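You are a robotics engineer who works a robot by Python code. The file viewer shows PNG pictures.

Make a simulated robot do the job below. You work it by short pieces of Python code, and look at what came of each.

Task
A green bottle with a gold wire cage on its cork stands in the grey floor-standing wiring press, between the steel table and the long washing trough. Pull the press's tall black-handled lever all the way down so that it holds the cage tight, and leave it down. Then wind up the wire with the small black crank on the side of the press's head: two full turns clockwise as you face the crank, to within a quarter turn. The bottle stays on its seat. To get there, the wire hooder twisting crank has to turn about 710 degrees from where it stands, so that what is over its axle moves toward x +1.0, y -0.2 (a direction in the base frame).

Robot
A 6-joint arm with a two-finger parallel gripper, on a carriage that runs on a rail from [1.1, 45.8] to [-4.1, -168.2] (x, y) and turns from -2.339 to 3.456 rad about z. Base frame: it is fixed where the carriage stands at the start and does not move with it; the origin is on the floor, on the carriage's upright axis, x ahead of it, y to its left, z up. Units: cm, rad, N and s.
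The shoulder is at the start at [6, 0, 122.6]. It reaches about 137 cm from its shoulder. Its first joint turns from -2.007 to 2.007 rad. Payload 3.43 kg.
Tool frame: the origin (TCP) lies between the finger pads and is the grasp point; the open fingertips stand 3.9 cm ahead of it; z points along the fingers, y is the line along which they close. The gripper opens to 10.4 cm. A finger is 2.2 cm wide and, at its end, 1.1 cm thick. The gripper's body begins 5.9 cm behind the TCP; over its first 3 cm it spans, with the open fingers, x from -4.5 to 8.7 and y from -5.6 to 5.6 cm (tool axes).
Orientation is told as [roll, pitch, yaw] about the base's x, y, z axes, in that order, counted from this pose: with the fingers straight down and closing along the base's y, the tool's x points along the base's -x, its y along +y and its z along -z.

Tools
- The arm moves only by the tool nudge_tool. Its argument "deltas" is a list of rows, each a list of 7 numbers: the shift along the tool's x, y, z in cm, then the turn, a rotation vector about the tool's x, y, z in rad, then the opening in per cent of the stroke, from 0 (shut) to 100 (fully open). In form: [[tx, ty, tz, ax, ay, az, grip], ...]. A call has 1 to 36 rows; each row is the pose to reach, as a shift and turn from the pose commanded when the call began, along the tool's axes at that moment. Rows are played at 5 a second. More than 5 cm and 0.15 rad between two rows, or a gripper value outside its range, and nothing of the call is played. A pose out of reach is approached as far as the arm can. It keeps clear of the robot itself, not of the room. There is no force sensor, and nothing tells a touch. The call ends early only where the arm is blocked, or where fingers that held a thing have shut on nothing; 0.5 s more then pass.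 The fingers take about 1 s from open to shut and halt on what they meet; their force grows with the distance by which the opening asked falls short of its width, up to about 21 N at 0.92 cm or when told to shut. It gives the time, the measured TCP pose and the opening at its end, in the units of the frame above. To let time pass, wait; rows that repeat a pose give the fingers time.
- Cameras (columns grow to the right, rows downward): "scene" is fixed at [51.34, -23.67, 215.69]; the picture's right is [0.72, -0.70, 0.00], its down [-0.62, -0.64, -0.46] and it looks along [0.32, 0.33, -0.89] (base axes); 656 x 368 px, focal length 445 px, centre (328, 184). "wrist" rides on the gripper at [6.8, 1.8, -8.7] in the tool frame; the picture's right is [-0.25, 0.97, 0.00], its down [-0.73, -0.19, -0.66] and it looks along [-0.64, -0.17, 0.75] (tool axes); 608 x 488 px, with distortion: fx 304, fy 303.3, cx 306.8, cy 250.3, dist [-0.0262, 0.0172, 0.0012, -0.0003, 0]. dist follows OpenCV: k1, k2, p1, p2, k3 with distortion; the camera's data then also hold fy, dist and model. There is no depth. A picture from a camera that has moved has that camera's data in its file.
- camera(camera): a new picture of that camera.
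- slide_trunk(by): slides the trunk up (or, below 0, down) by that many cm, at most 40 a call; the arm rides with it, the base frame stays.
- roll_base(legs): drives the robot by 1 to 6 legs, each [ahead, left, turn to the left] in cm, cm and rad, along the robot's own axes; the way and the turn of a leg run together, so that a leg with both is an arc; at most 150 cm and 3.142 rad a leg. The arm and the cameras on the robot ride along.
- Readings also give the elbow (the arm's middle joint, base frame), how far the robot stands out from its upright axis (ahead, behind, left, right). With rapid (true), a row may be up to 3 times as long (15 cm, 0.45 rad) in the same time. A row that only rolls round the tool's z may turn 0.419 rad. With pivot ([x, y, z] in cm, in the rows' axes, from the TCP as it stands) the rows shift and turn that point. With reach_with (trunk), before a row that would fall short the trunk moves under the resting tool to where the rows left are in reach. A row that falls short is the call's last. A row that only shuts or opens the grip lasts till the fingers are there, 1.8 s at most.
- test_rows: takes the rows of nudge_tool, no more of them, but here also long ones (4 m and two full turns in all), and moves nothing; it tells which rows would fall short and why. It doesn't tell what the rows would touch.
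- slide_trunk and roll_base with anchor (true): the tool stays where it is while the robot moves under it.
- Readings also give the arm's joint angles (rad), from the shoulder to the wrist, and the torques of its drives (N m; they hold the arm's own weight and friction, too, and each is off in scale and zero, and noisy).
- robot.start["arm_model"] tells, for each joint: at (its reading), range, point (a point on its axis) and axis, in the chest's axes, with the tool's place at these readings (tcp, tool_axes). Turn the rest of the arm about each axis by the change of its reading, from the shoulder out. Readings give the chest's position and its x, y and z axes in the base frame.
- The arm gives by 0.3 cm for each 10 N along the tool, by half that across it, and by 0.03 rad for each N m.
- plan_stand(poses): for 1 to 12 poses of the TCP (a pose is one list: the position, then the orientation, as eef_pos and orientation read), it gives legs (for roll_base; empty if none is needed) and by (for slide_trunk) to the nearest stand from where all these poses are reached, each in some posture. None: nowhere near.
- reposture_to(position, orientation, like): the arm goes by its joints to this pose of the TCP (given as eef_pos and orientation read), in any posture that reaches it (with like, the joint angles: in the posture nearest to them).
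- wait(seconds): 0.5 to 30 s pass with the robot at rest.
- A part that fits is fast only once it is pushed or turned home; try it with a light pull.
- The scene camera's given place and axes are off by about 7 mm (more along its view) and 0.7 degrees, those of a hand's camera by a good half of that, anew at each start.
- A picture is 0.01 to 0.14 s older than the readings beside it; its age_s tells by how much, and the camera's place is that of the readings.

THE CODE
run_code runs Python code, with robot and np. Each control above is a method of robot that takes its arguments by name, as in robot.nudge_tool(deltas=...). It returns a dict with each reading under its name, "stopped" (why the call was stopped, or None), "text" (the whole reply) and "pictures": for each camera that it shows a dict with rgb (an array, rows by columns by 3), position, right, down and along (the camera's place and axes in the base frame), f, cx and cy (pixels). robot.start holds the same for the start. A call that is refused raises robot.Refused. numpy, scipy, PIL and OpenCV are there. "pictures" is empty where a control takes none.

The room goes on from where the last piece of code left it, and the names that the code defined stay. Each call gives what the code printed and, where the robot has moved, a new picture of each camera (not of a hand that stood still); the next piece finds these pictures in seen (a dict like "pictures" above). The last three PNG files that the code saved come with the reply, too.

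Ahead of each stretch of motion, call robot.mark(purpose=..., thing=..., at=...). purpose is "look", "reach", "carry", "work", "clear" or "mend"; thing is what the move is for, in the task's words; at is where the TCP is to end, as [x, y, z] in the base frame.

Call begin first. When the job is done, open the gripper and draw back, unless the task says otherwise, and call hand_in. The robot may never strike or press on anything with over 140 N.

Request:
begin()

```text
The code runs in /workdir/runs/start0.
time_s: 0.0
eef_pos: [70.82, 4.66, 164.36]
orientation: [0.001, 0.0, 0.0]
width: 10.41
joint angles: [-0.072, 0.209, 0.0, 1.534, 0.0, 1.398, 0.072]
joint torques: [-2.87, -27.89, 2.07, -16.88, 0.15, 0.43, -0.06]
elbow: [24.92, 1.1, 189.31]
trunk travel left (down, up): [-84.1, 14.9]
robot x, y, heading: [0.02, 0.36, 0.002]
stands out: [75.5, 30.3, 69.1, 191.5]
chest position: [-0.03, -0.01, 122.67]
chest axes: [[1.0, 0.0, 0.0], [0.0, 1.0, 0.0], [0.0, 0.0, 1.0]]
at 0 s; pictures: scene, wrist
```

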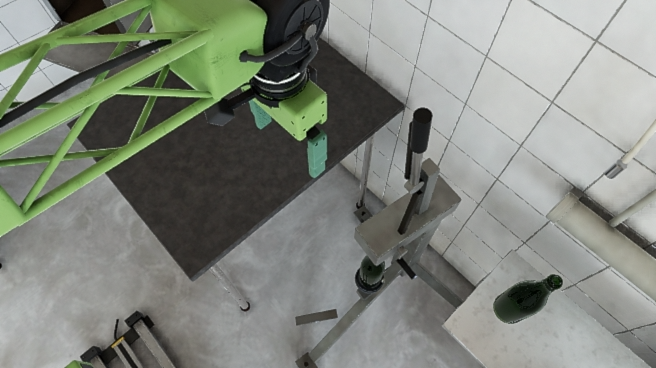

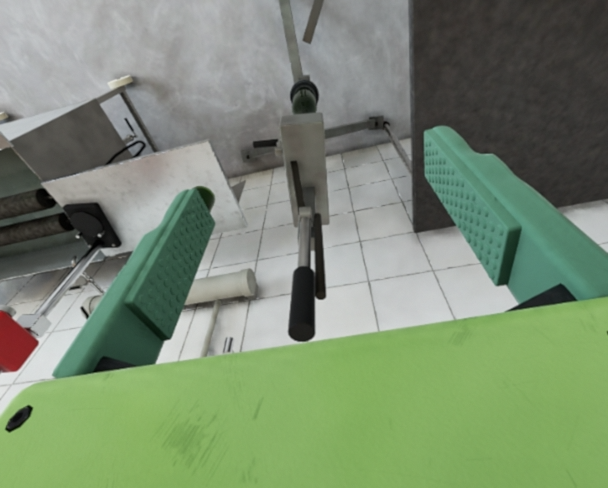

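```python
import json, cv2
from PIL import Image
s=robot.start
print(s.keys())
print(s['arm_model'])
print(s['text'])
for k,p in s['pictures'].items():
    print(k,{a:b for a,b in p.items() if a!='rgb'})
def crop(p,x0,y0,x1,y1,sc,name):
    im=Image.fromarray(np.asarray(p['rgb']).astype(np.uint8)).crop((x0,y0,x1,y1)).resize(((x1-x0)*sc,(y1-y0)*sc),Image.BICUBIC)
    im.save(name)
crop(s['pictures']['scene'],320,90,500,320,5,'a.png')
crop(s['pictures']['wrist'],220,60,380,360,4,'b.png')
```

```text
dict_keys(['stopped', 'text', 'time_s', 'eef_pos', 'orientation', 'width', 'joint angles', 'joint torques', 'elbow', 'trunk travel left (down, up)', 'robot x, y, heading', 'stands out', 'chest position', 'chest axes', 'pictures', 'arm_model'])
{'at': [-0.07103, 0.20944, 0.0, 1.53449, 0.0, 1.39766, 0.07103], 'range': [[-1.95477, 1.95477], [-0.31416, 2.70526], [0.0, 0.0], [0.03491, 2.56563], [-2.86234, 2.86234], [-2.00713, 2.00713], [-3.00197, 3.00197]], 'point': [[6.0, 0.0, -10.0], [6.0, 0.0, 0.0], [10.29, 0.31, 20.25], [24.84, 1.34, 66.53], [40.1, 2.43, 68.56], [70.84, 4.61, 63.17], [70.84, 4.61, 56.17]], 'axis': [[0.0, 0.0, -1.0], [-0.071, 0.9975, 0.0], [0.0, 0.0, 0.0], [-0.071, 0.9975, 0.0], [0.9826, 0.0699, -0.1723], [-0.071, 0.9975, 0.0], [0.0, 0.0, -1.0]], 'slides': [False, False, False, False, False, False, False], 'tcp': [70.84, 4.61, 41.72], 'tool_axes': [[-1.0, 0.0, 0.0], [0.0, 1.0, 0.0], [0.0, 0.0, -1.0]]}
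time_s: 0.0
eef_pos: [70.82, 4.66, 164.36]
orientation: [0.001, 0.0, 0.0]
width: 10.41
joint angles: [-0.072, 0.209, 0.0, 1.534, 0.0, 1.398, 0.072]
joint torques: [-2.87, -27.89, 2.07, -16.88, 0.15, 0.43, -0.06]
elbow: [24.92, 1.1, 189.31]
trunk travel left (down, up): [-84.1, 14.9]
robot x, y, heading: [0.02, 0.36, 0.002]
stands out: [75.5, 30.3, 69.1, 191.5]
chest position: [-0.03, -0.01, 122.67]
chest axes: [[1.0, 0.0, 0.0], [0.0, 1.0, 0.0], [0.0, 0.0, 1.0]]
scene {'position': array([ 51.34, -23.67, 215.69]), 'right': array([ 0.7186, -0.6954,  0.    ]), 'down': array([-0.618 , -0.6386, -0.4586]), 'along': array([ 0.3189,  0.3295, -0.8887]), 'f': 445.2, 'cx': 328.0, 'cy': 184.0, 'age_s': 0.013}
wrist {'position': array([ 64.17,   6.47, 173.03]), 'right': array([2.530e-01, 9.675e-01, 7.000e-04]), 'down': array([ 0.7308, -0.1916,  0.6552]), 'along': array([ 0.6341, -0.1652, -0.7555]), 'f': 304.0, 'cx': 306.8, 'cy': 250.3, 'fy': 303.3, 'dist': array([-0.0262,  0.0172,  0.0012, -0.0003,  0.    ]), 'model': 'radial', 'age_s': 0.04}
at 0 s; pictures: a.png, b.png
```

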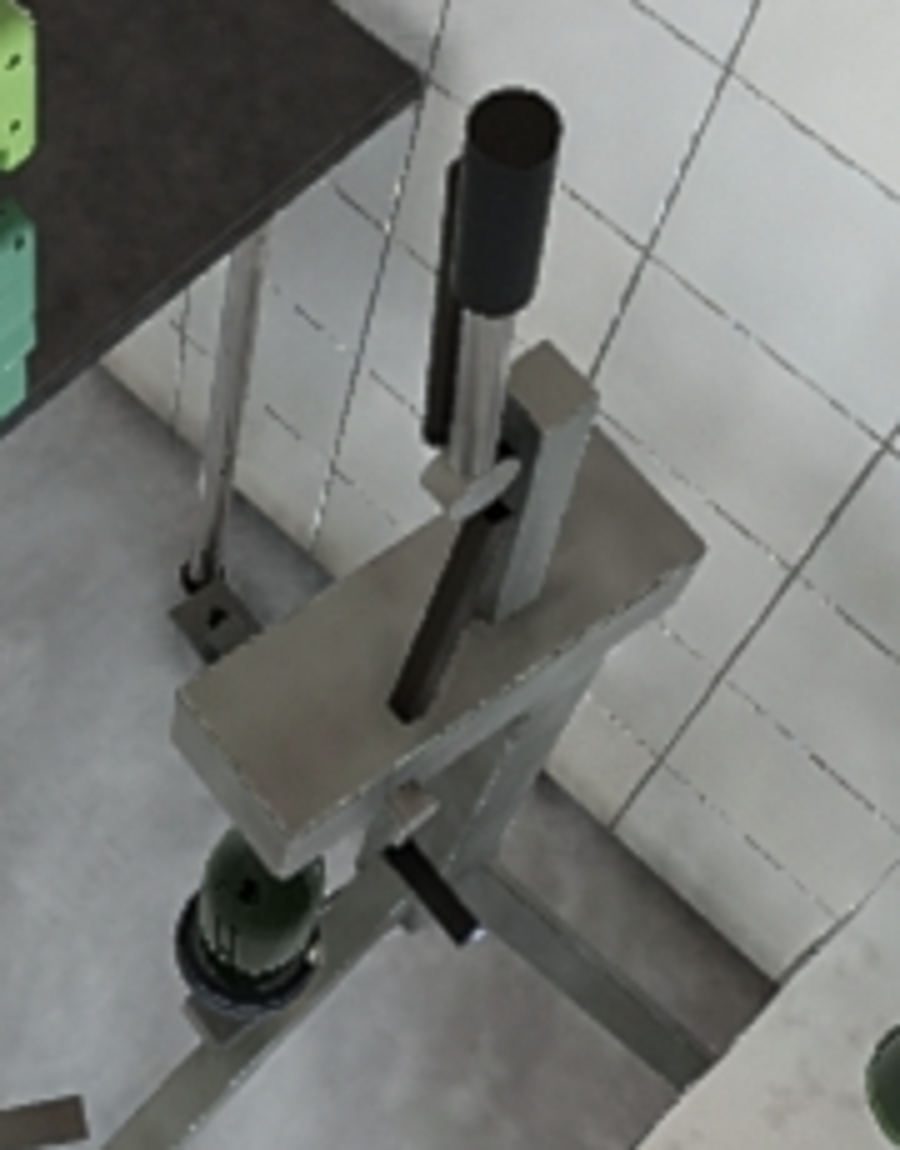

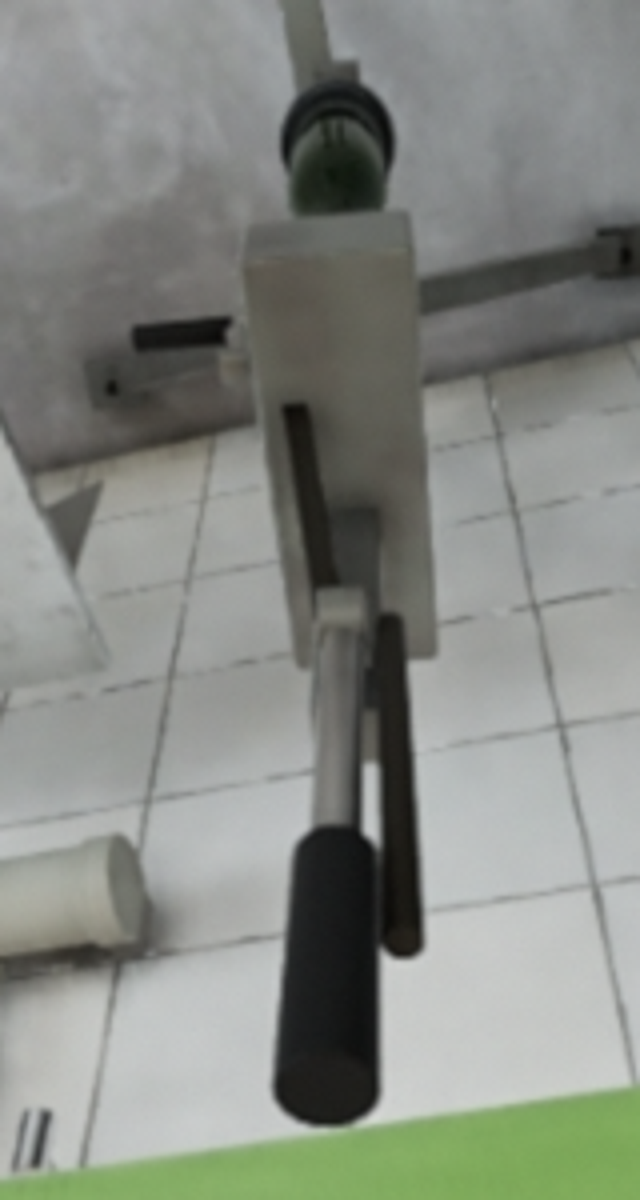

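```python
from scipy.spatial.transform import Rotation as Rot
np.set_printoptions(precision=3,suppress=True,linewidth=150)
def ray(p,u,v):
    if 'dist' in p:
        K=np.array([[p['f'],0,p['cx']],[0,p.get('fy',p['f']),p['cy']],[0,0,1]])
        x,y=cv2.undistortPoints(np.array([[[u,v]]],float),K,np.array(p['dist'],float))[0,0]
    else:
        x,y=(u-p['cx'])/p['f'],(v-p['cy'])/p['f']
    d=x*np.array(p['right'])+y*np.array(p['down'])+np.array(p['along'])
    return np.array(p['position'],float),d/np.linalg.norm(d)
def proj(p,X):
    X=np.atleast_2d(np.array(X,float))-np.array(p['position'])
    C=np.stack([X@np.array(p['right']),X@np.array(p['down']),X@np.array(p['along'])],1)
    K=np.array([[p['f'],0,p['cx']],[0,p.get('fy',p['f']),p['cy']],[0,0,1]])
    uv,_=cv2.projectPoints(C,np.zeros(3),np.zeros(3),K,np.array(p.get('dist',np.zeros(5)),float))
    return uv[:,0]
def tri(*obs):
    A=np.zeros((3,3));b=np.zeros(3);rs=[]
    for p,u,v in obs:
        o,d=ray(p,u,v);M=np.eye(3)-np.outer(d,d);A+=M;b+=M@o;rs.append((o,M))
    X=np.linalg.solve(A,b)
    return X,[round(float(np.linalg.norm(M@(X-o))),2) for o,M in rs]
def onz(p,u,v,z):
    o,d=ray(p,u,v);return o+d*(z-o[2])/d[2]
S0=s['pictures']['scene'];W0=s['pictures']['wrist']
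sa=lambda x,y:(S0,320+x/5-.5,90+y/5-.5)
wb=lambda x,y:(W0,220+x/4-.5,60+y/4-.5)
pts={'handle top':(sa(514,128),wb(327,1088)),
'handle bottom':(sa(494,283),wb(335,850)),
'head front top -y':(sa(287,838),wb(246,264)),
'head front top +y':(sa(180,692),wb(414,252)),
'head back top -y':(sa(705,545),wb(297,668)),
'crank tip':(sa(470,935),wb(135,337)),
'crank root':(sa(397,850),wb(230,330)),
'link bottom':(sa(405,712),wb(296,408)),
'rod top':(sa(462,168),wb(404,942)),
'rod bottom':(sa(437,437),wb(390,622)),
'lever root':(sa(472,470),wb(340,632)),
}
for k,o in pts.items(): print(k,*tri(*o))
crop(S0,385,145,465,285,8,'a.png')
crop(W0,240,120,340,260,8,'b.png')
```

```text
handle top [ 95.27   -2.016 151.642] [0.47, 0.47]
handle bottom [ 97.005  -2.302 139.711] [0.57, 0.57]
head front top -y [86.911 -5.713 98.877] [0.33, 0.33]
head front top +y [88.673  4.177 99.241] [0.35, 0.35]
head back top -y [116.465 -10.847  99.58 ] [0.68, 0.68]
crank tip [ 92.098 -15.715  91.721] [0.6, 0.6]
crank root [93.356 -9.434 90.893] [0.39, 0.39]
link bottom [96.796 -5.367 98.722] [0.57, 0.57]
rod top [ 96.828   0.343 145.099] [0.57, 0.57]
rod bottom [100.265  -0.423 120.066] [0.53, 0.53]
lever root [ 99.652  -2.98  120.934] [0.54, 0.54]
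at 0 s; pictures: a.png, b.png
```

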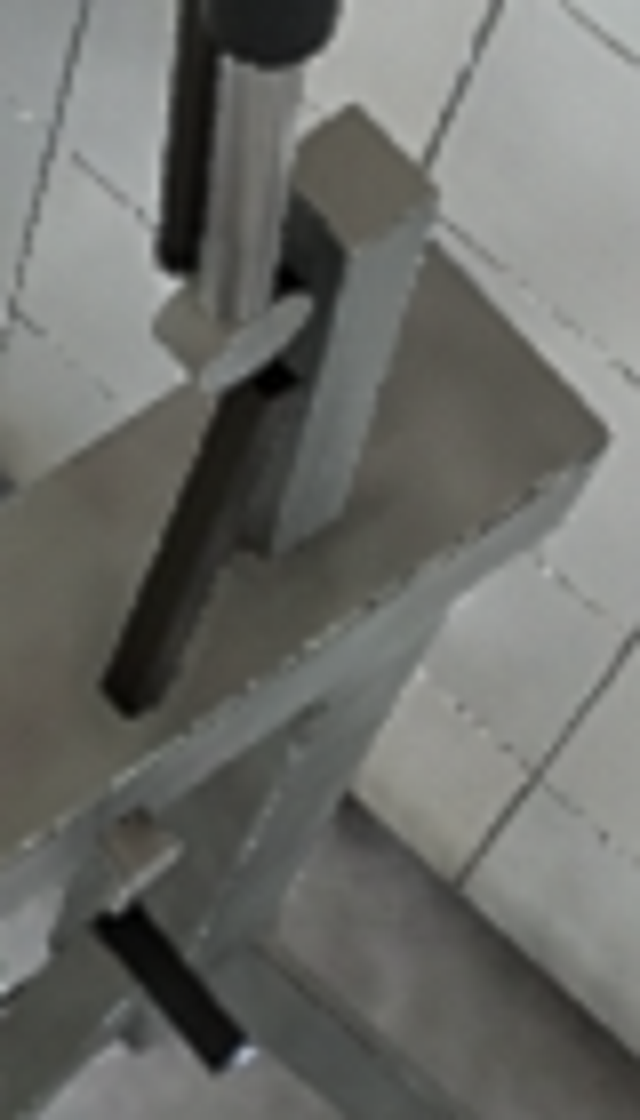

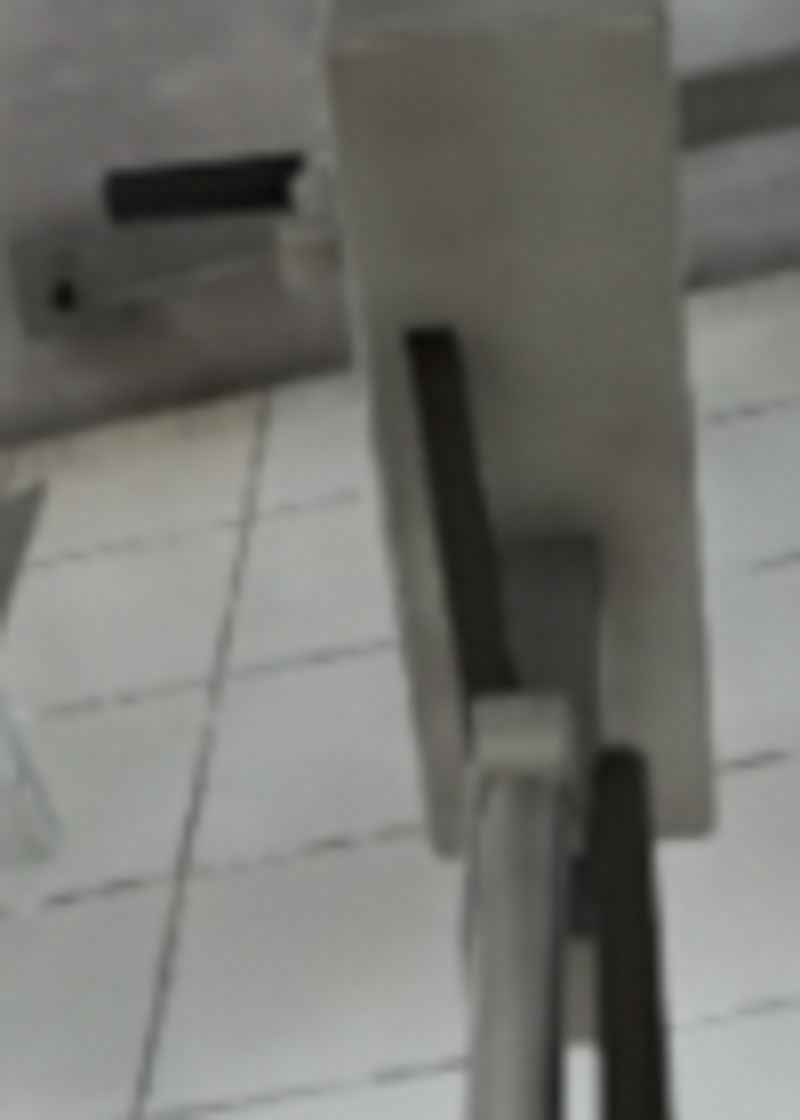

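```python
print('shelf c1',*tri((S0,443,327),(W0,209,141)))
print('shelf c2',*tri((S0,514,250),(W0,247,227)))
print('table c',*tri((S0,405,106),(W0,414,232)))
zs=tri((S0,443,327),(W0,209,141))[0][2]
print('bottle base',onz(S0,508,308,zs),'top',onz(S0,555,281,zs+30))
R0=np.diag([-1.,1,-1])
def Rof(o): return Rot.from_euler('xyz',o).as_matrix()@R0
def oof(R): return Rot.from_matrix(R@R0.T).as_euler('xyz')
yaw=-0.173
U=np.array([np.cos(yaw),np.sin(yaw),0]);V=np.array([-np.sin(yaw),np.cos(yaw),0]);Z=np.array([0,0,1.])
cmd={'p':np.array(s['eef_pos'],float),'R':Rof([0,0,0])}
def rows_of(poses):
    p0,Rc=cmd['p'],cmd['R']
    return [[*map(float,Rc.T@(p-p0)),*map(float,Rot.from_matrix(Rc.T@R).as_rotvec()),float(g)] for p,R,g in poses]
PIV=np.array([100.0,-3.0,118.5])
def lever_pose(th,r=30,off=0,tilt=0.0):
    e=np.cos(th)*Z-np.sin(th)*U
    z=np.cos(tilt)*V-np.sin(tilt)*e
    x=np.cos(tilt)*e+np.sin(tilt)*V
    R=np.stack([x,np.cross(z,x),z],1)
    return PIV+r*e-off*z,R
th0=np.radians(8.2)
poses=[(*lever_pose(th0,off=13,tilt=.2),100)]+[(*lever_pose(np.radians(a),tilt=.2),100) for a in (8,30,50,70,90,110,125)]
r=robot.test_rows(deltas=rows_of(poses));print(r['text'])
```

```text
shelf c1 [ 90.482 -30.763  82.587] [0.17, 0.17]
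shelf c2 [123.744 -31.518  83.158] [0.61, 0.61]
table c [139.947  27.775  85.029] [0.56, 0.56]
bottle base [108.606 -40.632  82.587] top [108.767 -40.796 112.587]
would fall short: row 1 (row 1: the arm would meet the robot's body; short by 4.4 cm and 0.279 rad; another posture of the arm reaches the last pose; with reach_with the robot looks for a place from which the rows are in reach)
at 0 s; pictures: scene, wrist
```

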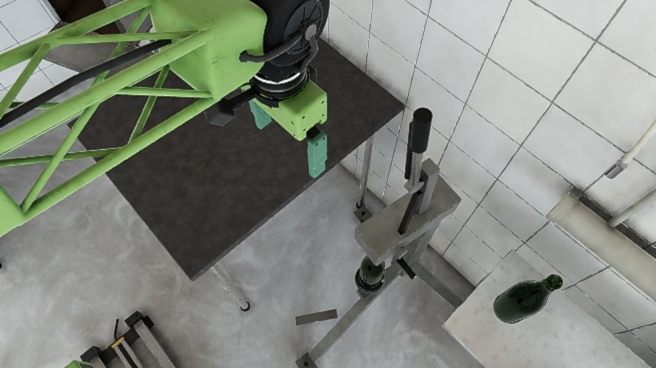

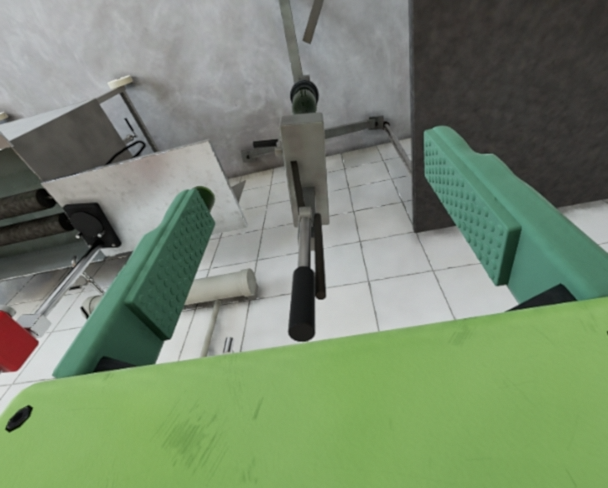

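```python
from scipy.optimize import least_squares
AM=s['arm_model'];q0=np.array(AM['at']);chest=np.array(s['chest position'])
def fk(q,all=False):
    R=np.eye(3);t=np.zeros(3);P=[]
    for i in range(7):
        a=np.array(AM['axis'][i]);pt=np.array(AM['point'][i])
        P.append(R@pt+t+chest)
        Ri=Rot.from_rotvec(a*(q[i]-q0[i])).as_matrix()
        t=R@(pt-Ri@pt)+t;R=R@Ri
    p=R@np.array(AM['tcp'])+t+chest;Rt=R@np.array(AM['tool_axes']).T
    return (p,Rt,P) if all else (p,Rt)
def ik(p,R,qs):
    def f(x):
        q=np.insert(x,2,0);a,b=fk(q)
        return np.r_[(a-p)/30,Rot.from_matrix(b@R.T).as_rotvec()]
    o=least_squares(f,np.delete(qs,2));return np.insert(o.x,2,0)
def interp(a,b,n):
    rv=Rot.from_matrix(a[1].T@b[1]).as_rotvec()
    return [(a[0]+(b[0]-a[0])*t,a[1]@Rot.from_rotvec(rv*t).as_matrix()) for t in np.linspace(0,1,n+1)[1:]]
def lever_pose(th,r=30,off=0,tilt=0.0,phi=0.0):
    e=np.cos(th)*Z-np.sin(th)*U; b=np.cos(th)*U+np.sin(th)*Z
    w=np.cos(phi)*V+np.sin(phi)*b
    z=np.cos(tilt)*w-np.sin(tilt)*e
    x=np.cos(tilt)*e+np.sin(tilt)*w
    R=np.stack([x,np.cross(z,x),z],1)
    return PIV+r*e-off*z,R
for tilt,phi in [(.2,0),(.3,.3),(.5,.2),(.2,.45),(.6,0)]:
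    q=q0.copy();cur=(cmd['p'],cmd['R'])
    L=[lever_pose(th0,off=12,tilt=tilt,phi=phi)]+[lever_pose(np.radians(a),tilt=tilt,phi=phi) for a in (8,40,70,90,110,125)]
    print(tilt,phi)
    for P in L:
        for x in interp(cur,P,6): q=ik(*x,q)
        cur=P;print('  ',P[0],q,fk(q,True)[2][5])
    print(robot.test_rows(deltas=rows_of([(*P,100) for P in L]))['text'])
```

```text
0.2 0
   [ 93.426 -13.79  150.553] [0.392 0.69  0.    1.384 1.306 1.638 0.894] [ 89.208 -34.394 154.771]
   [ 95.887  -2.281 148.208] [0.261 0.687 0.    1.447 1.372 1.515 0.865] [ 91.684 -22.888 152.428]
   [ 81.004   0.319 141.481] [ 0.282  0.555  0.     1.945  1.495  1.436 -0.061] [ 74.687 -19.918 144.746]
   [ 72.23    1.853 128.761] [ 0.3    0.668  0.     2.242  1.615  1.491 -0.997] [ 64.667 -18.167 130.218]
   [ 70.448   2.164 118.5  ] [ 0.304  0.853  0.     2.294  1.639  1.571 -1.577] [ 62.631 -17.811 118.5  ]
   [ 72.23    1.853 108.239] [ 0.3    1.049  0.     2.208  1.624  1.645 -2.029] [ 64.667 -18.167 106.782]
   [ 75.792   1.23  101.293] [ 0.292  1.174  0.     2.066  1.605  1.689 -2.271] [ 68.735 -18.878  98.848]
would fall short: row 1 (row 1: the arm would meet the robot's body; short by 3.2 cm and 0.192 rad; another posture of the arm reaches the last pose; with reach_with the robot looks for a place from which the rows are in reach)
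0.3 0.3
   [ 90.098 -12.388 151.22 ] [0.391 0.544 0.    1.639 1.427 1.328 0.85 ] [ 79.933 -30.485 156.63 ]
   [ 95.887  -2.281 148.208] [0.25  0.595 0.    1.61  1.511 1.212 0.843] [ 85.741 -20.382 153.642]
   [ 81.004   0.319 141.481] [ 0.27   0.525  0.     2.097  1.83   1.374 -0.161] [ 69.051 -17.465 142.445]
   [ 72.23    1.853 128.761] [ 0.284  0.733  0.     2.343  1.859  1.717 -1.079] [ 60.952 -16.05  125.238]
   [ 70.448   2.164 118.5  ] [ 0.284  0.957  0.     2.327  1.73   1.883 -1.625] [ 60.834 -16.029 112.444]
   [ 72.23    1.853 108.239] [ 0.276  1.152  0.     2.166  1.593  1.956 -2.027] [ 65.033 -16.763 100.381]
   [ 75.792   1.23  101.293] [ 0.268  1.266  0.     1.977  1.519  1.98  -2.229] [ 70.729 -17.758  92.696]
would fall short: row 1 (row 1: the arm would meet the robot's body; short by 3.5 cm and 0.262 rad; another posture of the arm reaches the last pose; with reach_with the robot looks for a place from which the rows are in reach)
0.5 0.2
   [ 91.16  -11.933 153.589] [0.363 0.533 0.    1.502 1.178 1.299 1.023] [ 82.893 -29.217 163.234]
   [ 95.887  -2.281 148.208] [0.235 0.588 0.    1.522 1.249 1.17  0.994] [ 87.653 -19.571 157.871]
   [ 81.004   0.319 141.481] [ 0.254  0.462  0.     2.083  1.751  1.138 -0.1  ] [ 68.495 -16.223 146.955]
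   [ 72.23    1.853 128.761] [ 0.269  0.661  0.     2.402  2.009  1.538 -1.1  ] [ 58.275 -14.437 128.764]
   [ 70.448   2.164 118.5  ] [ 0.271  0.92   0.     2.421  1.941  1.822 -1.663] [ 57.142 -14.239 114.76 ]
   [ 72.23    1.853 108.239] [ 0.265  1.148  0.     2.268  1.802  1.982 -2.079] [ 60.795 -14.878 101.208]
   [ 75.792   1.23  101.293] [ 0.256  1.275  0.     2.072  1.717  2.042 -2.282] [ 66.431 -15.862  92.331]
every row is in reach
0.2 0.45
   [ 88.639 -11.765 149.823] [0.39  0.521 0.    1.786 1.64  1.291 0.712] [ 75.867 -28.75  152.737]
   [ 95.887  -2.281 148.208] [0.245 0.581 0.    1.705 1.732 1.18  0.725] [ 83.125 -19.267 151.155]
   [ 81.004   0.319 141.481] [ 0.262  0.562  0.     2.142  1.973  1.523 -0.219] [ 68.147 -16.65  138.868]
   [ 72.23    1.853 128.761] [ 0.271  0.798  0.     2.326  1.839  1.905 -1.095] [ 61.946 -15.567 121.626]
   [ 70.448   2.164 118.5  ] [ 0.269  1.008  0.     2.27   1.631  2.024 -1.626] [ 62.991 -15.749 109.356]
   [ 72.23    1.853 108.239] [ 0.262  1.184  0.     2.087  1.461  2.049 -2.008] [ 68.108 -16.643  98.189]
   [ 75.792   1.23  101.293] [ 0.254  1.288  0.     1.889  1.38   2.046 -2.198] [ 74.262 -17.719  91.358]
would fall short: row 1 (row 1: the arm would meet the robot's body; short by 4.8 cm and 0.401 rad; no clear posture reaches the last pose from here; it does with the tool turned by [-0.209, 0.087, -0.122] rad about the base axes; with reach_with the robot looks for a place from which the rows are in reach)
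0.6 0
   [ 93.128 -11.853 154.9  ] [0.338 0.591 0.    1.308 0.987 1.443 1.087] [ 88.379 -28.995 166.887]
   [ 95.887  -2.281 148.208] [0.224 0.622 0.    1.399 1.039 1.291 1.042] [ 91.179 -19.43  160.202]
   [ 81.004   0.319 141.481] [ 0.24   0.436  0.     2.015  1.524  1.014 -0.01 ] [ 70.288 -15.78  150.759]
   [ 72.23    1.853 128.761] [ 0.256  0.585  0.     2.399  2.026  1.305 -1.135] [ 57.971 -13.627 132.903]
   [ 70.448   2.164 118.5  ] [ 0.26   0.853  0.     2.471  2.076  1.66  -1.73 ] [ 55.47 -13.19 118.5 ]
   [ 72.23    1.853 108.239] [ 0.256  1.11   0.     2.353  1.98   1.905 -2.162] [ 57.971 -13.627 104.097]
   [ 75.792   1.23  101.293] [ 0.249  1.252  0.     2.167  1.901  2.005 -2.373] [ 62.972 -14.501  94.346]
every row is in reach
at 0 s; pictures: scene, wrist
```

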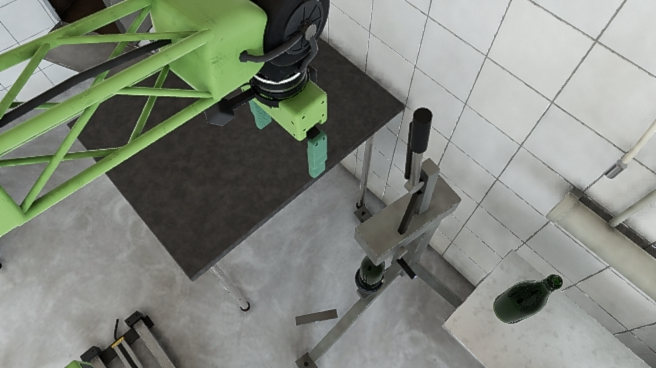

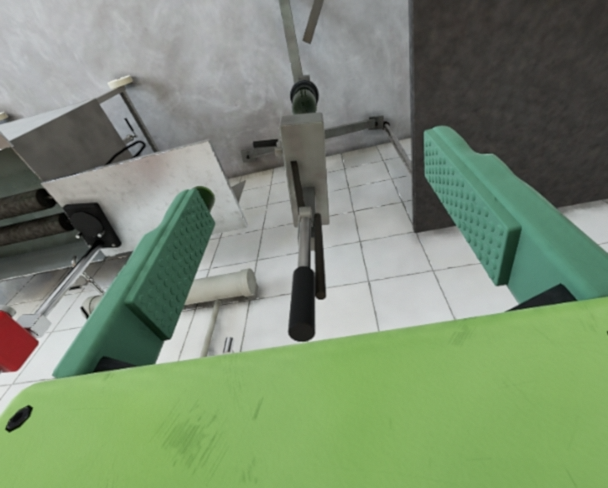

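```python
LOG=[]
def show(r):
    print({k:r[k] for k in ('stopped','time_s','eef_pos','orientation','width','joint angles','joint torques')})
def play(poses,test=True,**kw):
    rows=rows_of(poses)
    if test:
        t=robot.test_rows(deltas=rows)['text']
        if 'every row is in reach' not in t: print('TEST',t);return None
    r=robot.nudge_tool(deltas=rows,**kw)
    if r['stopped'] is None:
        cmd['p'],cmd['R']=poses[-1][0].copy(),poses[-1][1].copy()
    else:
        print(r['text']);cmd['p'],cmd['R']=np.array(r['eef_pos'],float),Rof(r['orientation'])
    show(r);LOG.append(r)
    print('err',np.array(r['eef_pos'])-poses[-1][0],Rot.from_matrix(Rof(r['orientation'])@poses[-1][1].T).as_rotvec())
    return r
def ease(n):
    t=np.linspace(0,1,n+1)[1:];return 0.5*t+0.5*(3*t*t-2*t**3)
def bez(ctrl,Rb,n,g0,g1=None):
    C=[cmd['p']]+[np.array(c,float) for c in ctrl];rv=Rot.from_matrix(cmd['R'].T@Rb).as_rotvec();out=[]
    for t in ease(n):
        P=C
        while len(P)>1:P=[a+(b-a)*t for a,b in zip(P,P[1:])]
        out.append((P[0],cmd['R']@Rot.from_rotvec(rv*t).as_matrix(),g0 if g1 is None else g0+(g1-g0)*t))
    return out
TILT=0.55
pp,Rp=lever_pose(th0,off=11,tilt=TILT)
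path=bez([[82,-15,161],pp],Rp,16,100)
t=robot.test_rows(deltas=rows_of(path+[(*lever_pose(np.radians(a),tilt=TILT),100) for a in range(8,126,9)]))['text'];print(t)
top=np.array([95.27,-2,151.6])
print([round(min(np.linalg.norm(p+R@np.array([0,sy*5.7,3.9])-top) for sy in(-1,1)),1) for p,R,g in path])
if 'every row' in t:
    robot.mark(purpose='reach',thing="press's tall black-handled lever",at=list(map(float,lever_pose(th0,tilt=TILT)[0])))
    r=play(path)
```

```text
every row is in reach
[np.float64(25.5), np.float64(24.8), np.float64(23.4), np.float64(21.1), np.float64(18.7), np.float64(16.3), np.float64(14.0), np.float64(11.9), np.float64(10.0), np.float64(8.6), np.float64(7.6), np.float64(7.2), np.float64(7.3), np.float64(7.6), np.float64(8.1), np.float64(8.4)]
{'stopped': None, 'time_s': 4.4, 'eef_pos': [93.33, -11.43, 153.7], 'orientation': [0.268, 1.003, -1.518], 'width': 10.41, 'joint angles': [0.339, 0.604, 0.0, 1.332, 1.033, 1.449, 1.052], 'joint torques': [-1.94, -46.56, 1.97, -16.12, 1.67, 0.66, -0.17]}
err [-0.033 -0.07  -0.184] [-0.001  0.    -0.002]
at 4 s; pictures: scene, wrist
```

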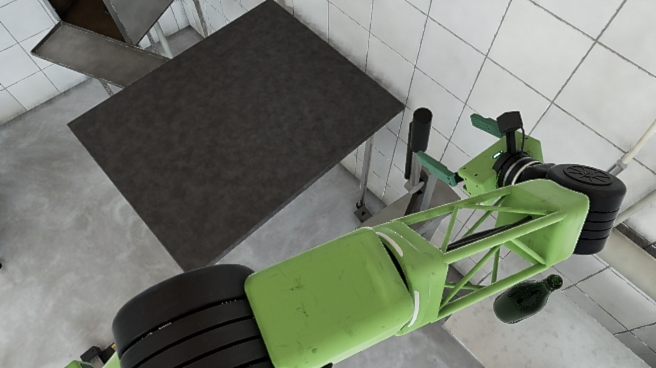

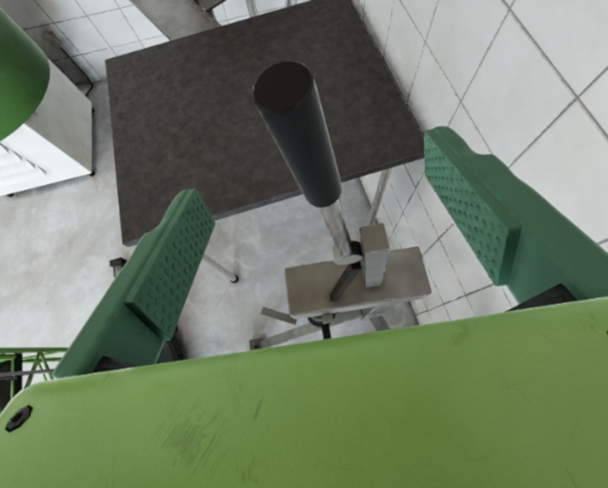

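```python
W1=seen['wrist'];S1=seen['scene']
crop(W1,275,195,440,345,7,'a.png')
crop(W1,230,45,370,225,5,'b.png')
crop(W1,325,220,395,290,14,'c.png')
print(proj(W1,[PIV,top]))
```

```text
[[347.654 255.507]
 [289.012  89.304]]
at 4 s; pictures: a.png, b.png, c.png
```

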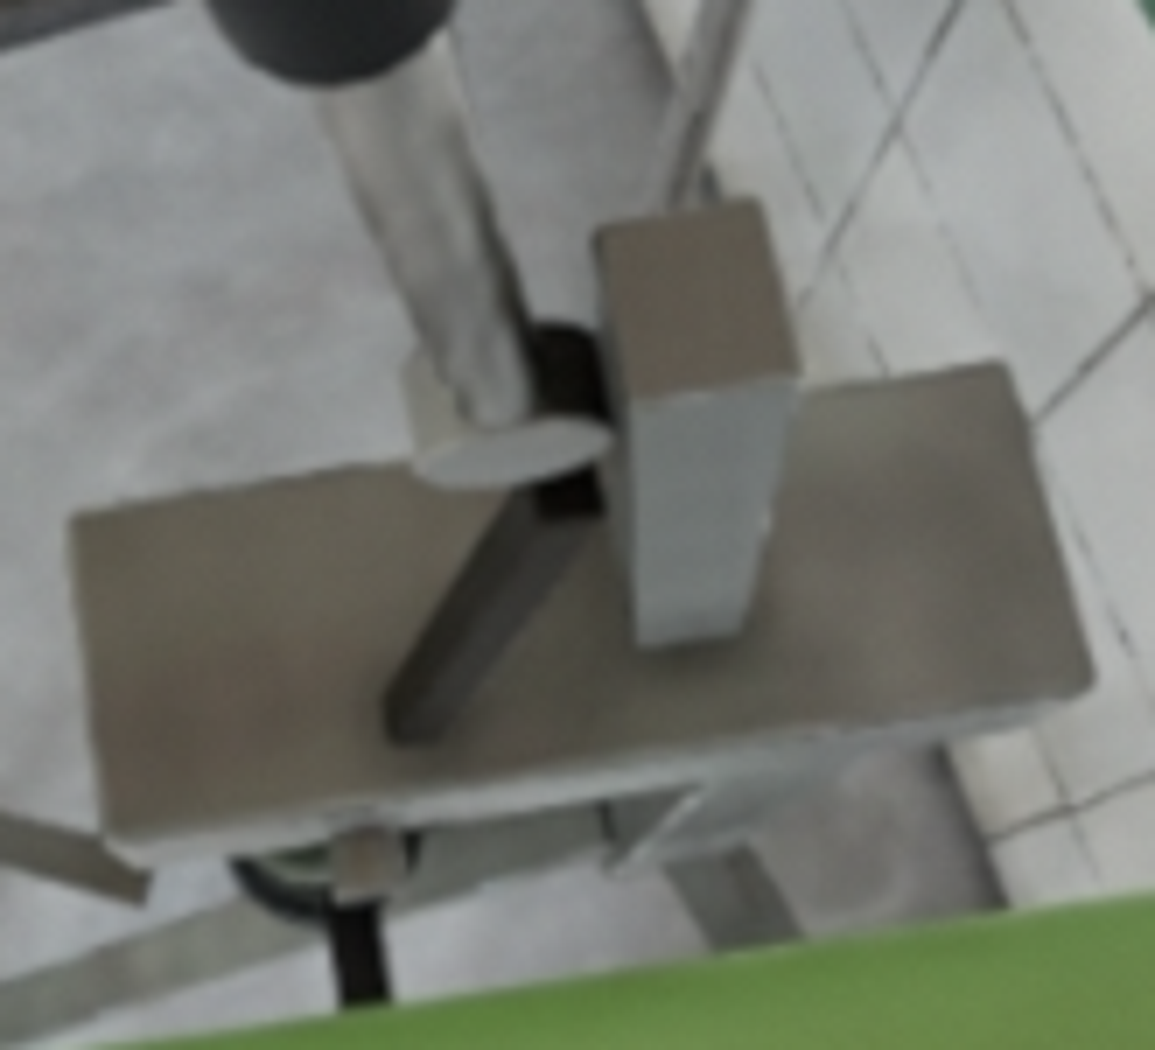

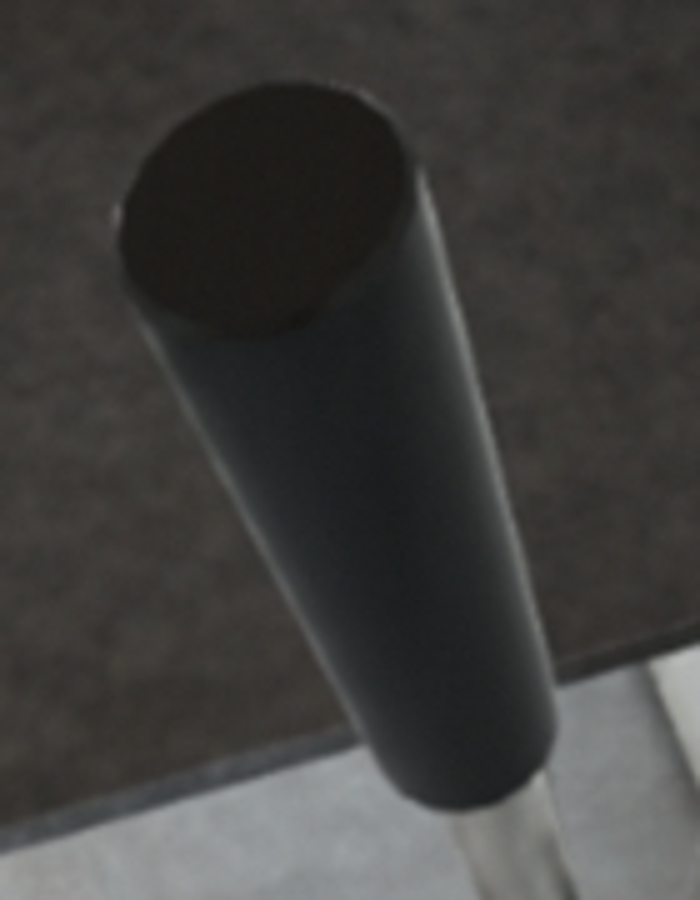

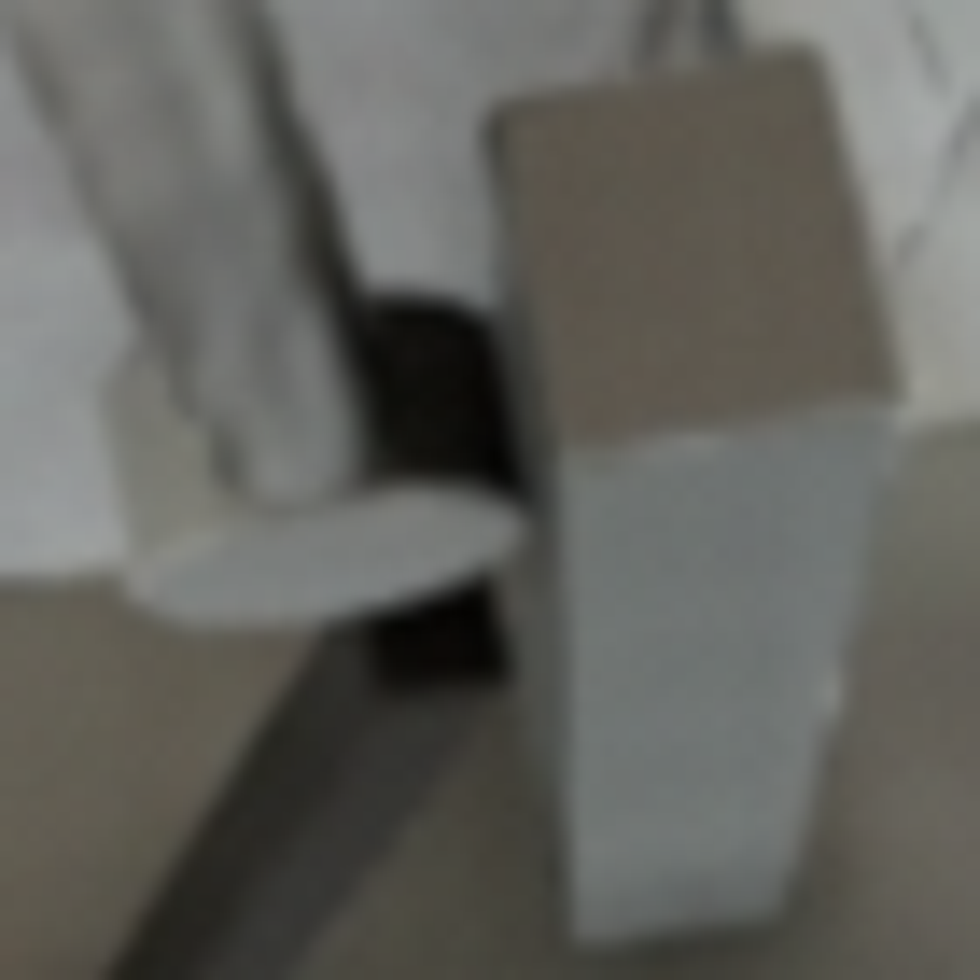

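```python
px=lambda P,x0,y0,sc:(lambda x,y:(P,x0+x/sc-.5,y0+y/sc-.5))
s8=px(S0,385,145,8);w8=px(W0,240,120,8);a1=px(W1,275,195,7);b1=px(W1,230,45,5);c1=px(W1,325,220,14)
OBS={'handle top':[sa(514,128),wb(327,1088),b1(266,207)],
'hf-':[sa(287,838),wb(246,264),a1(105,843)],
'hf+':[sa(180,692),wb(414,252),a1(68,516)],
'hb-':[s8(610,432),w8(435,858),a1(1097,688)],
'hb+':[w8(718,835),a1(1003,360)],
'post f-':[s8(350,255),c1(560,460)],
'post b-':[s8(438,195),c1(905,400)],
'post b+':[s8(355,102),c1(818,45),w8(597,1045)],
'post foot f-':[s8(275,557),c1(575,948)],
'link bottom':[s8(125,705),w8(430,330),a1(415,725)],
'disc face':[s8(255,342),c1(330,555)],
'crank root':[s8(118,915),w8(298,183),a1(355,905)],
'crank tip':[s8(232,1058),w8(107,198)],
'table c':[sa(424,80),(W0,414,232)],
'shelf c1':[(S0,443,327),(W0,209,141)],
'rod top':[sa(462,168),wb(404,942)],
}
def corr(p,d):
    B=np.stack([p['right'],p['down'],p['along']],1)
    B2=B@Rot.from_rotvec(d[3:]).as_matrix()
    q={k:v for k,v in p.items()};q['position']=np.array(p['position'])+B@d[:3];q['right'],q['down'],q['along']=B2.T
    return q
CAL={'w':np.zeros(6),'s':np.zeros(6)}
def cal(p): return corr(p,CAL['w' if 'dist' in p else 's'])
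def bundle(OBS):
    names=list(OBS);X0=np.array([tri(*OBS[n])[0] for n in names])
    def f(x):
        dw,ds=x[:6],x[6:12];X=x[12:].reshape(-1,3);res=[dw[:3]/.25,dw[3:]/.0045,ds[:3]/np.array([.45,.45,.8]),ds[3:]/.008]
        for n,P in zip(names,X):
            for p,u,v in OBS[n]:
                res.append((proj(corr(p,dw if 'dist' in p else ds),P)[0]-[u,v])/0.7)
        return np.concatenate(res)
    o=least_squares(f,np.r_[np.zeros(12),X0.ravel()],loss='soft_l1')
    CAL['w'],CAL['s']=o.x[:6],o.x[6:12]
    print(CAL,'rms',np.sqrt(np.mean(o.fun[12:]**2))*.7)
    out=dict(zip(names,o.x[12:].reshape(-1,3)));i=12
    for n in names:
        k=2*len(OBS[n]);print(n,out[n],np.array([out[n]@U,out[n]@V]),np.round(o.fun[i:i+k]*.7,1));i+=k
    return out
PT=bundle(OBS)
for a,b in (('hf-','hb-'),('hf+','hb+')):
    d=PT[b]-PT[a];print(np.arctan2(d[1],d[0]))
```

```text
{'w': array([ 0.026,  0.362,  0.009,  0.002, -0.001, -0.003]), 's': array([-0.027,  0.215,  0.41 , -0.006,  0.   ,  0.   ])} rms 0.33356990414295046
handle top [ 94.868  -2.216 151.768] [93.834 14.147] [-0.  -0.1 -0.1 -0.1  0.  -0. ]
hf- [86.796 -6.227 98.137] [86.572  8.807] [ 0.1 -0.1 -1.1 -0.3  0.2 -0.8]
hf+ [88.598  3.864 98.443] [86.61  19.057] [-0.3 -0.5 -0.7 -0.2  0.3 -0.1]
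hb- [116.754 -11.294  98.611] [116.956   8.972] [ 0.1  0.5  0.2  0.3 -0.1 -0.2]
hb+ [118.499  -0.723  98.256] [116.854  19.685] [-0.1 -0.1  0.  -0.1]
post f- [101.239  -5.23  124.787] [100.628  12.276] [-0.1 -0.1  0.   0.1]
post b- [104.51   -5.753 124.916] [103.941  12.324] [-0.1 -0.1  0.   0.1]
post b+ [104.881  -2.291 125.469] [103.71   15.797] [ 0.3  0.1 -0.3  0.4  1.3  0.4]
post foot f- [103.943  -6.066  99.685] [103.436  11.917] [-0.1 -0.1  0.   0.1]
link bottom [96.942 -5.766 97.061] [96.487 11.007] [-0.1  0.3  0.3  0.3 -0.1  0.1]
disc face [ 99.544  -4.213 120.058] [98.783 12.986] [-0.  -0.1  0.   0. ]
crank root [93.473 -9.887 90.032] [93.78   6.351] [-0.1  0.  -0.1  0.   0.  -0. ]
crank tip [ 92.136 -16.288  90.761] [93.564 -0.185] [-0.2  0.2  0.1  0.3]
table c [138.363  27.047  86.216] [131.641  50.461] [0.  0.1 0.1 0.1]
shelf c1 [ 90.517 -31.419  81.308] [ 94.575 -15.368] [ 0.6 -0.6 -0.1 -1.1]
rod top [ 96.452   0.084 145.177] [94.998 16.686] [-0.   0.5  0.2  0.2]
-0.1675592155339598
-0.15222518434182267
at 4 s; pictures: none, as the robot has not moved
```

```python
yaw=-0.168
U=np.array([np.cos(yaw),np.sin(yaw),0]);V=np.array([-np.sin(yaw),np.cos(yaw),0])
top=PT['handle top'];PIV=PT['disc face']+V*((top-PT['disc face'])@V);PIV[2]=119.8
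d=top-PIV;th0=np.arctan2(-d@U,d[2]);print(PIV,np.degrees(th0),np.linalg.norm(d))
RG=28.3
pg,Rg=lever_pose(th0,r=RG,tilt=TILT)
robot.mark(purpose='reach',thing="press's tall black-handled lever",at=list(map(float,pg)))
path=bez([pg],Rg,6,100,70)+[(pg,Rg,0)]
r=play(path)
```

```text
[ 99.742  -3.043 119.8  ] 8.7909647787877 32.348196156133255
{'stopped': None, 'time_s': 6.9, 'eef_pos': [95.41, -2.24, 147.55], 'orientation': [0.289, 1.006, -1.493], 'width': 3.43, 'joint angles': [0.232, 0.627, 0.0, 1.429, 1.094, 1.309, 0.979], 'joint torques': [-1.77, -47.17, 2.31, -19.4, 2.81, -0.17, -0.14]}
err [-0.068  0.08  -0.218] [ 0.004 -0.     0.   ]
at 7 s; pictures: scene, wrist
```

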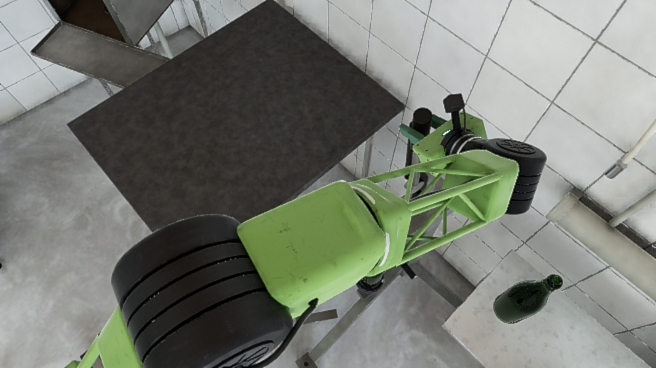

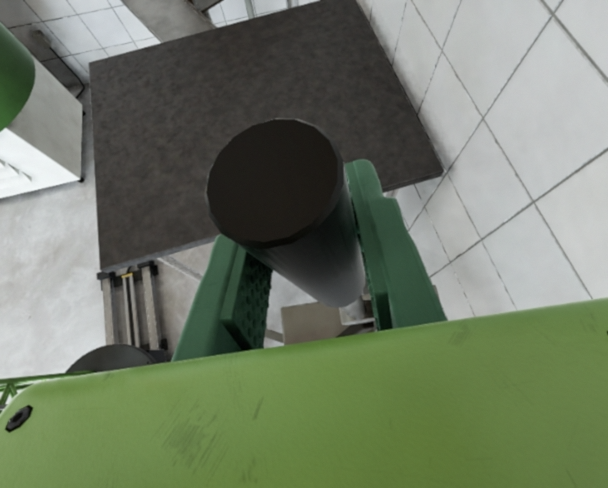

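```python
W2=seen['wrist']
def jac(q):
    p,R=fk(q);J=[]
    for i in (0,1,3,4,5,6):
        dq=np.zeros(7);dq[i]=1e-5;a,b=fk(q+dq)
        J.append(np.r_[(a-p)/100,Rot.from_matrix(b@R.T).as_rotvec()]/1e-5)
    return np.array(J).T
def arc(a,b,n): return [(*lever_pose(a+(b-a)*t,r=RG,tilt=TILT),0) for t in ease(n)]
robot.mark(purpose='work',thing="press's tall black-handled lever",at=list(map(float,lever_pose(np.radians(90),r=RG,tilt=TILT)[0])))
th=np.radians(47)
r=play(arc(th0,th,11))
```

```text
{'stopped': None, 'time_s': 9.4, 'eef_pos': [79.49, 0.47, 139.08], 'orientation': [1.12, 0.621, -0.867], 'width': 3.43, 'joint angles': [0.255, 0.461, 0.0, 2.091, 1.641, 1.084, -0.265], 'joint torques': [-4.45, -38.16, 2.64, -9.07, -0.21, 1.39, -0.02]}
err [ 0.154  0.052 -0.021] [ 0.002 -0.001 -0.003]
at 9 s; pictures: scene, wrist
```

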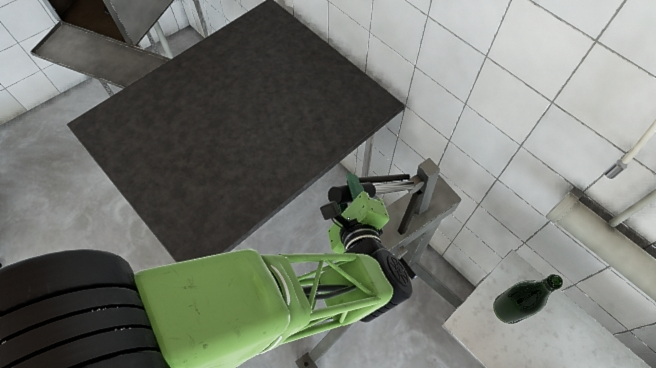

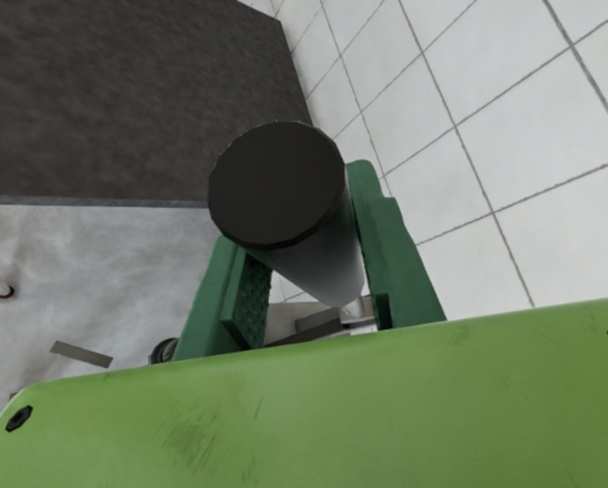

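```python
W3=seen['wrist'];S3=seen['scene']
def lever_state(r,th):
    p=np.array(r['eef_pos']);d=p-PIV;a=np.arctan2(-d@U,d[2])
    return np.degrees(a),(th-a)*RG,np.hypot(d@U,d[2])-RG
def pull(to,n):
    global th
    r=play(arc(th,np.radians(to),n),test=False);th=np.radians(to)
    a,lag,dr=lever_state(r,th);print('>>',to,round(a,2),'lag',round(lag,2),'dr',round(dr,2))
    return r,lag
for to,n in [(58,3)]+[(a,1) for a in range(62,99,4)]:
    r,lag=pull(to,n)
    if r['stopped'] or lag>0.36 or r['width']>3.58: break
```

```text
{'stopped': None, 'time_s': 10.4, 'eef_pos': [76.21, 0.87, 134.7], 'orientation': [1.259, 0.467, -0.794], 'width': 3.43, 'joint angles': [0.264, 0.501, 0.0, 2.232, 1.819, 1.164, -0.672], 'joint torques': [-2.04, -36.49, 2.32, -7.68, 0.14, 1.08, 0.07]}
err [ 0.129 -0.1   -0.097] [ 0.001 -0.004 -0.002]
>> 58 58.01 lag -0.01 dr -0.17
{'stopped': None, 'time_s': 11.0, 'eef_pos': [75.23, 1.12, 133.04], 'orientation': [1.305, 0.408, -0.778], 'width': 3.43, 'joint angles': [0.265, 0.524, 0.0, 2.276, 1.873, 1.208, -0.812], 'joint torques': [-2.24, -38.15, 2.57, -5.71, 0.15, 0.83, -0.05]}
err [ 0.123 -0.015 -0.046] [ 0.001 -0.006 -0.005]
>> 62 61.96 lag 0.02 dr -0.13
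{'stopped': None, 'time_s': 11.6, 'eef_pos': [74.27, 1.19, 131.37], 'orientation': [1.346, 0.35, -0.764], 'width': 3.43, 'joint angles': [0.265, 0.553, 0.0, 2.316, 1.922, 1.257, -0.949], 'joint torques': [-3.56, -37.48, 2.49, -5.91, -0.31, 1.39, -0.1]}
err [ 0.017 -0.09   0.059] [-0.    -0.005 -0.006]
>> 66 65.86 lag 0.07 dr -0.0
{'stopped': None, 'time_s': 12.2, 'eef_pos': [73.44, 1.48, 129.48], 'orientation': [1.385, 0.29, -0.743], 'width': 3.43, 'joint angles': [0.269, 0.59, 0.0, 2.347, 1.951, 1.314, -1.082], 'joint torques': [-5.02, -39.02, 2.35, -1.64, -1.13, 1.41, 0.26]}
err [-0.084  0.076  0.001] [-0.002 -0.006  0.002]
>> 70 70.06 lag -0.03 dr 0.09
{'stopped': None, 'time_s': 12.7, 'eef_pos': [73.07, 1.49, 127.69], 'orientation': [1.424, 0.234, -0.736], 'width': 3.43, 'joint angles': [0.271, 0.632, 0.0, 2.374, 1.979, 1.374, -1.21], 'joint torques': [-5.61, -40.41, 2.48, -2.45, -0.65, 1.33, -0.09]}
err [ 0.148 -0.016  0.089] [-0.001 -0.004 -0.001]
>> 74 73.74 lag 0.13 dr -0.12
{'stopped': None, 'time_s': 13.3, 'eef_pos': [72.42, 1.57, 125.63], 'orientation': [1.465, 0.174, -0.725], 'width': 3.43, 'joint angles': [0.272, 0.677, 0.0, 2.395, 2.0, 1.436, -1.333], 'joint torques': [-4.3, -39.12, 2.24, -1.97, 0.2, 0.92, -0.2]}
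err [-0.031 -0.016 -0.054] [ 0.001 -0.006  0.002]
>> 78 78.12 lag -0.06 dr 0.02
{'stopped': None, 'time_s': 14.0, 'eef_pos': [72.2, 1.36, 124.71], 'orientation': [1.495, 0.13, -0.721], 'width': 4.93, 'joint angles': [0.274, 0.709, 0.0, 2.403, 2.007, 1.484, -1.414], 'joint torques': [-7.52, -20.64, 2.46, 6.72, -2.57, -4.92, -1.02]}
err [ 0.088 -0.283  0.971] [0.005 0.01  0.002]
>> 82 80.02 lag 0.98 dr 0.02
at 14 s; pictures: scene, wrist
```

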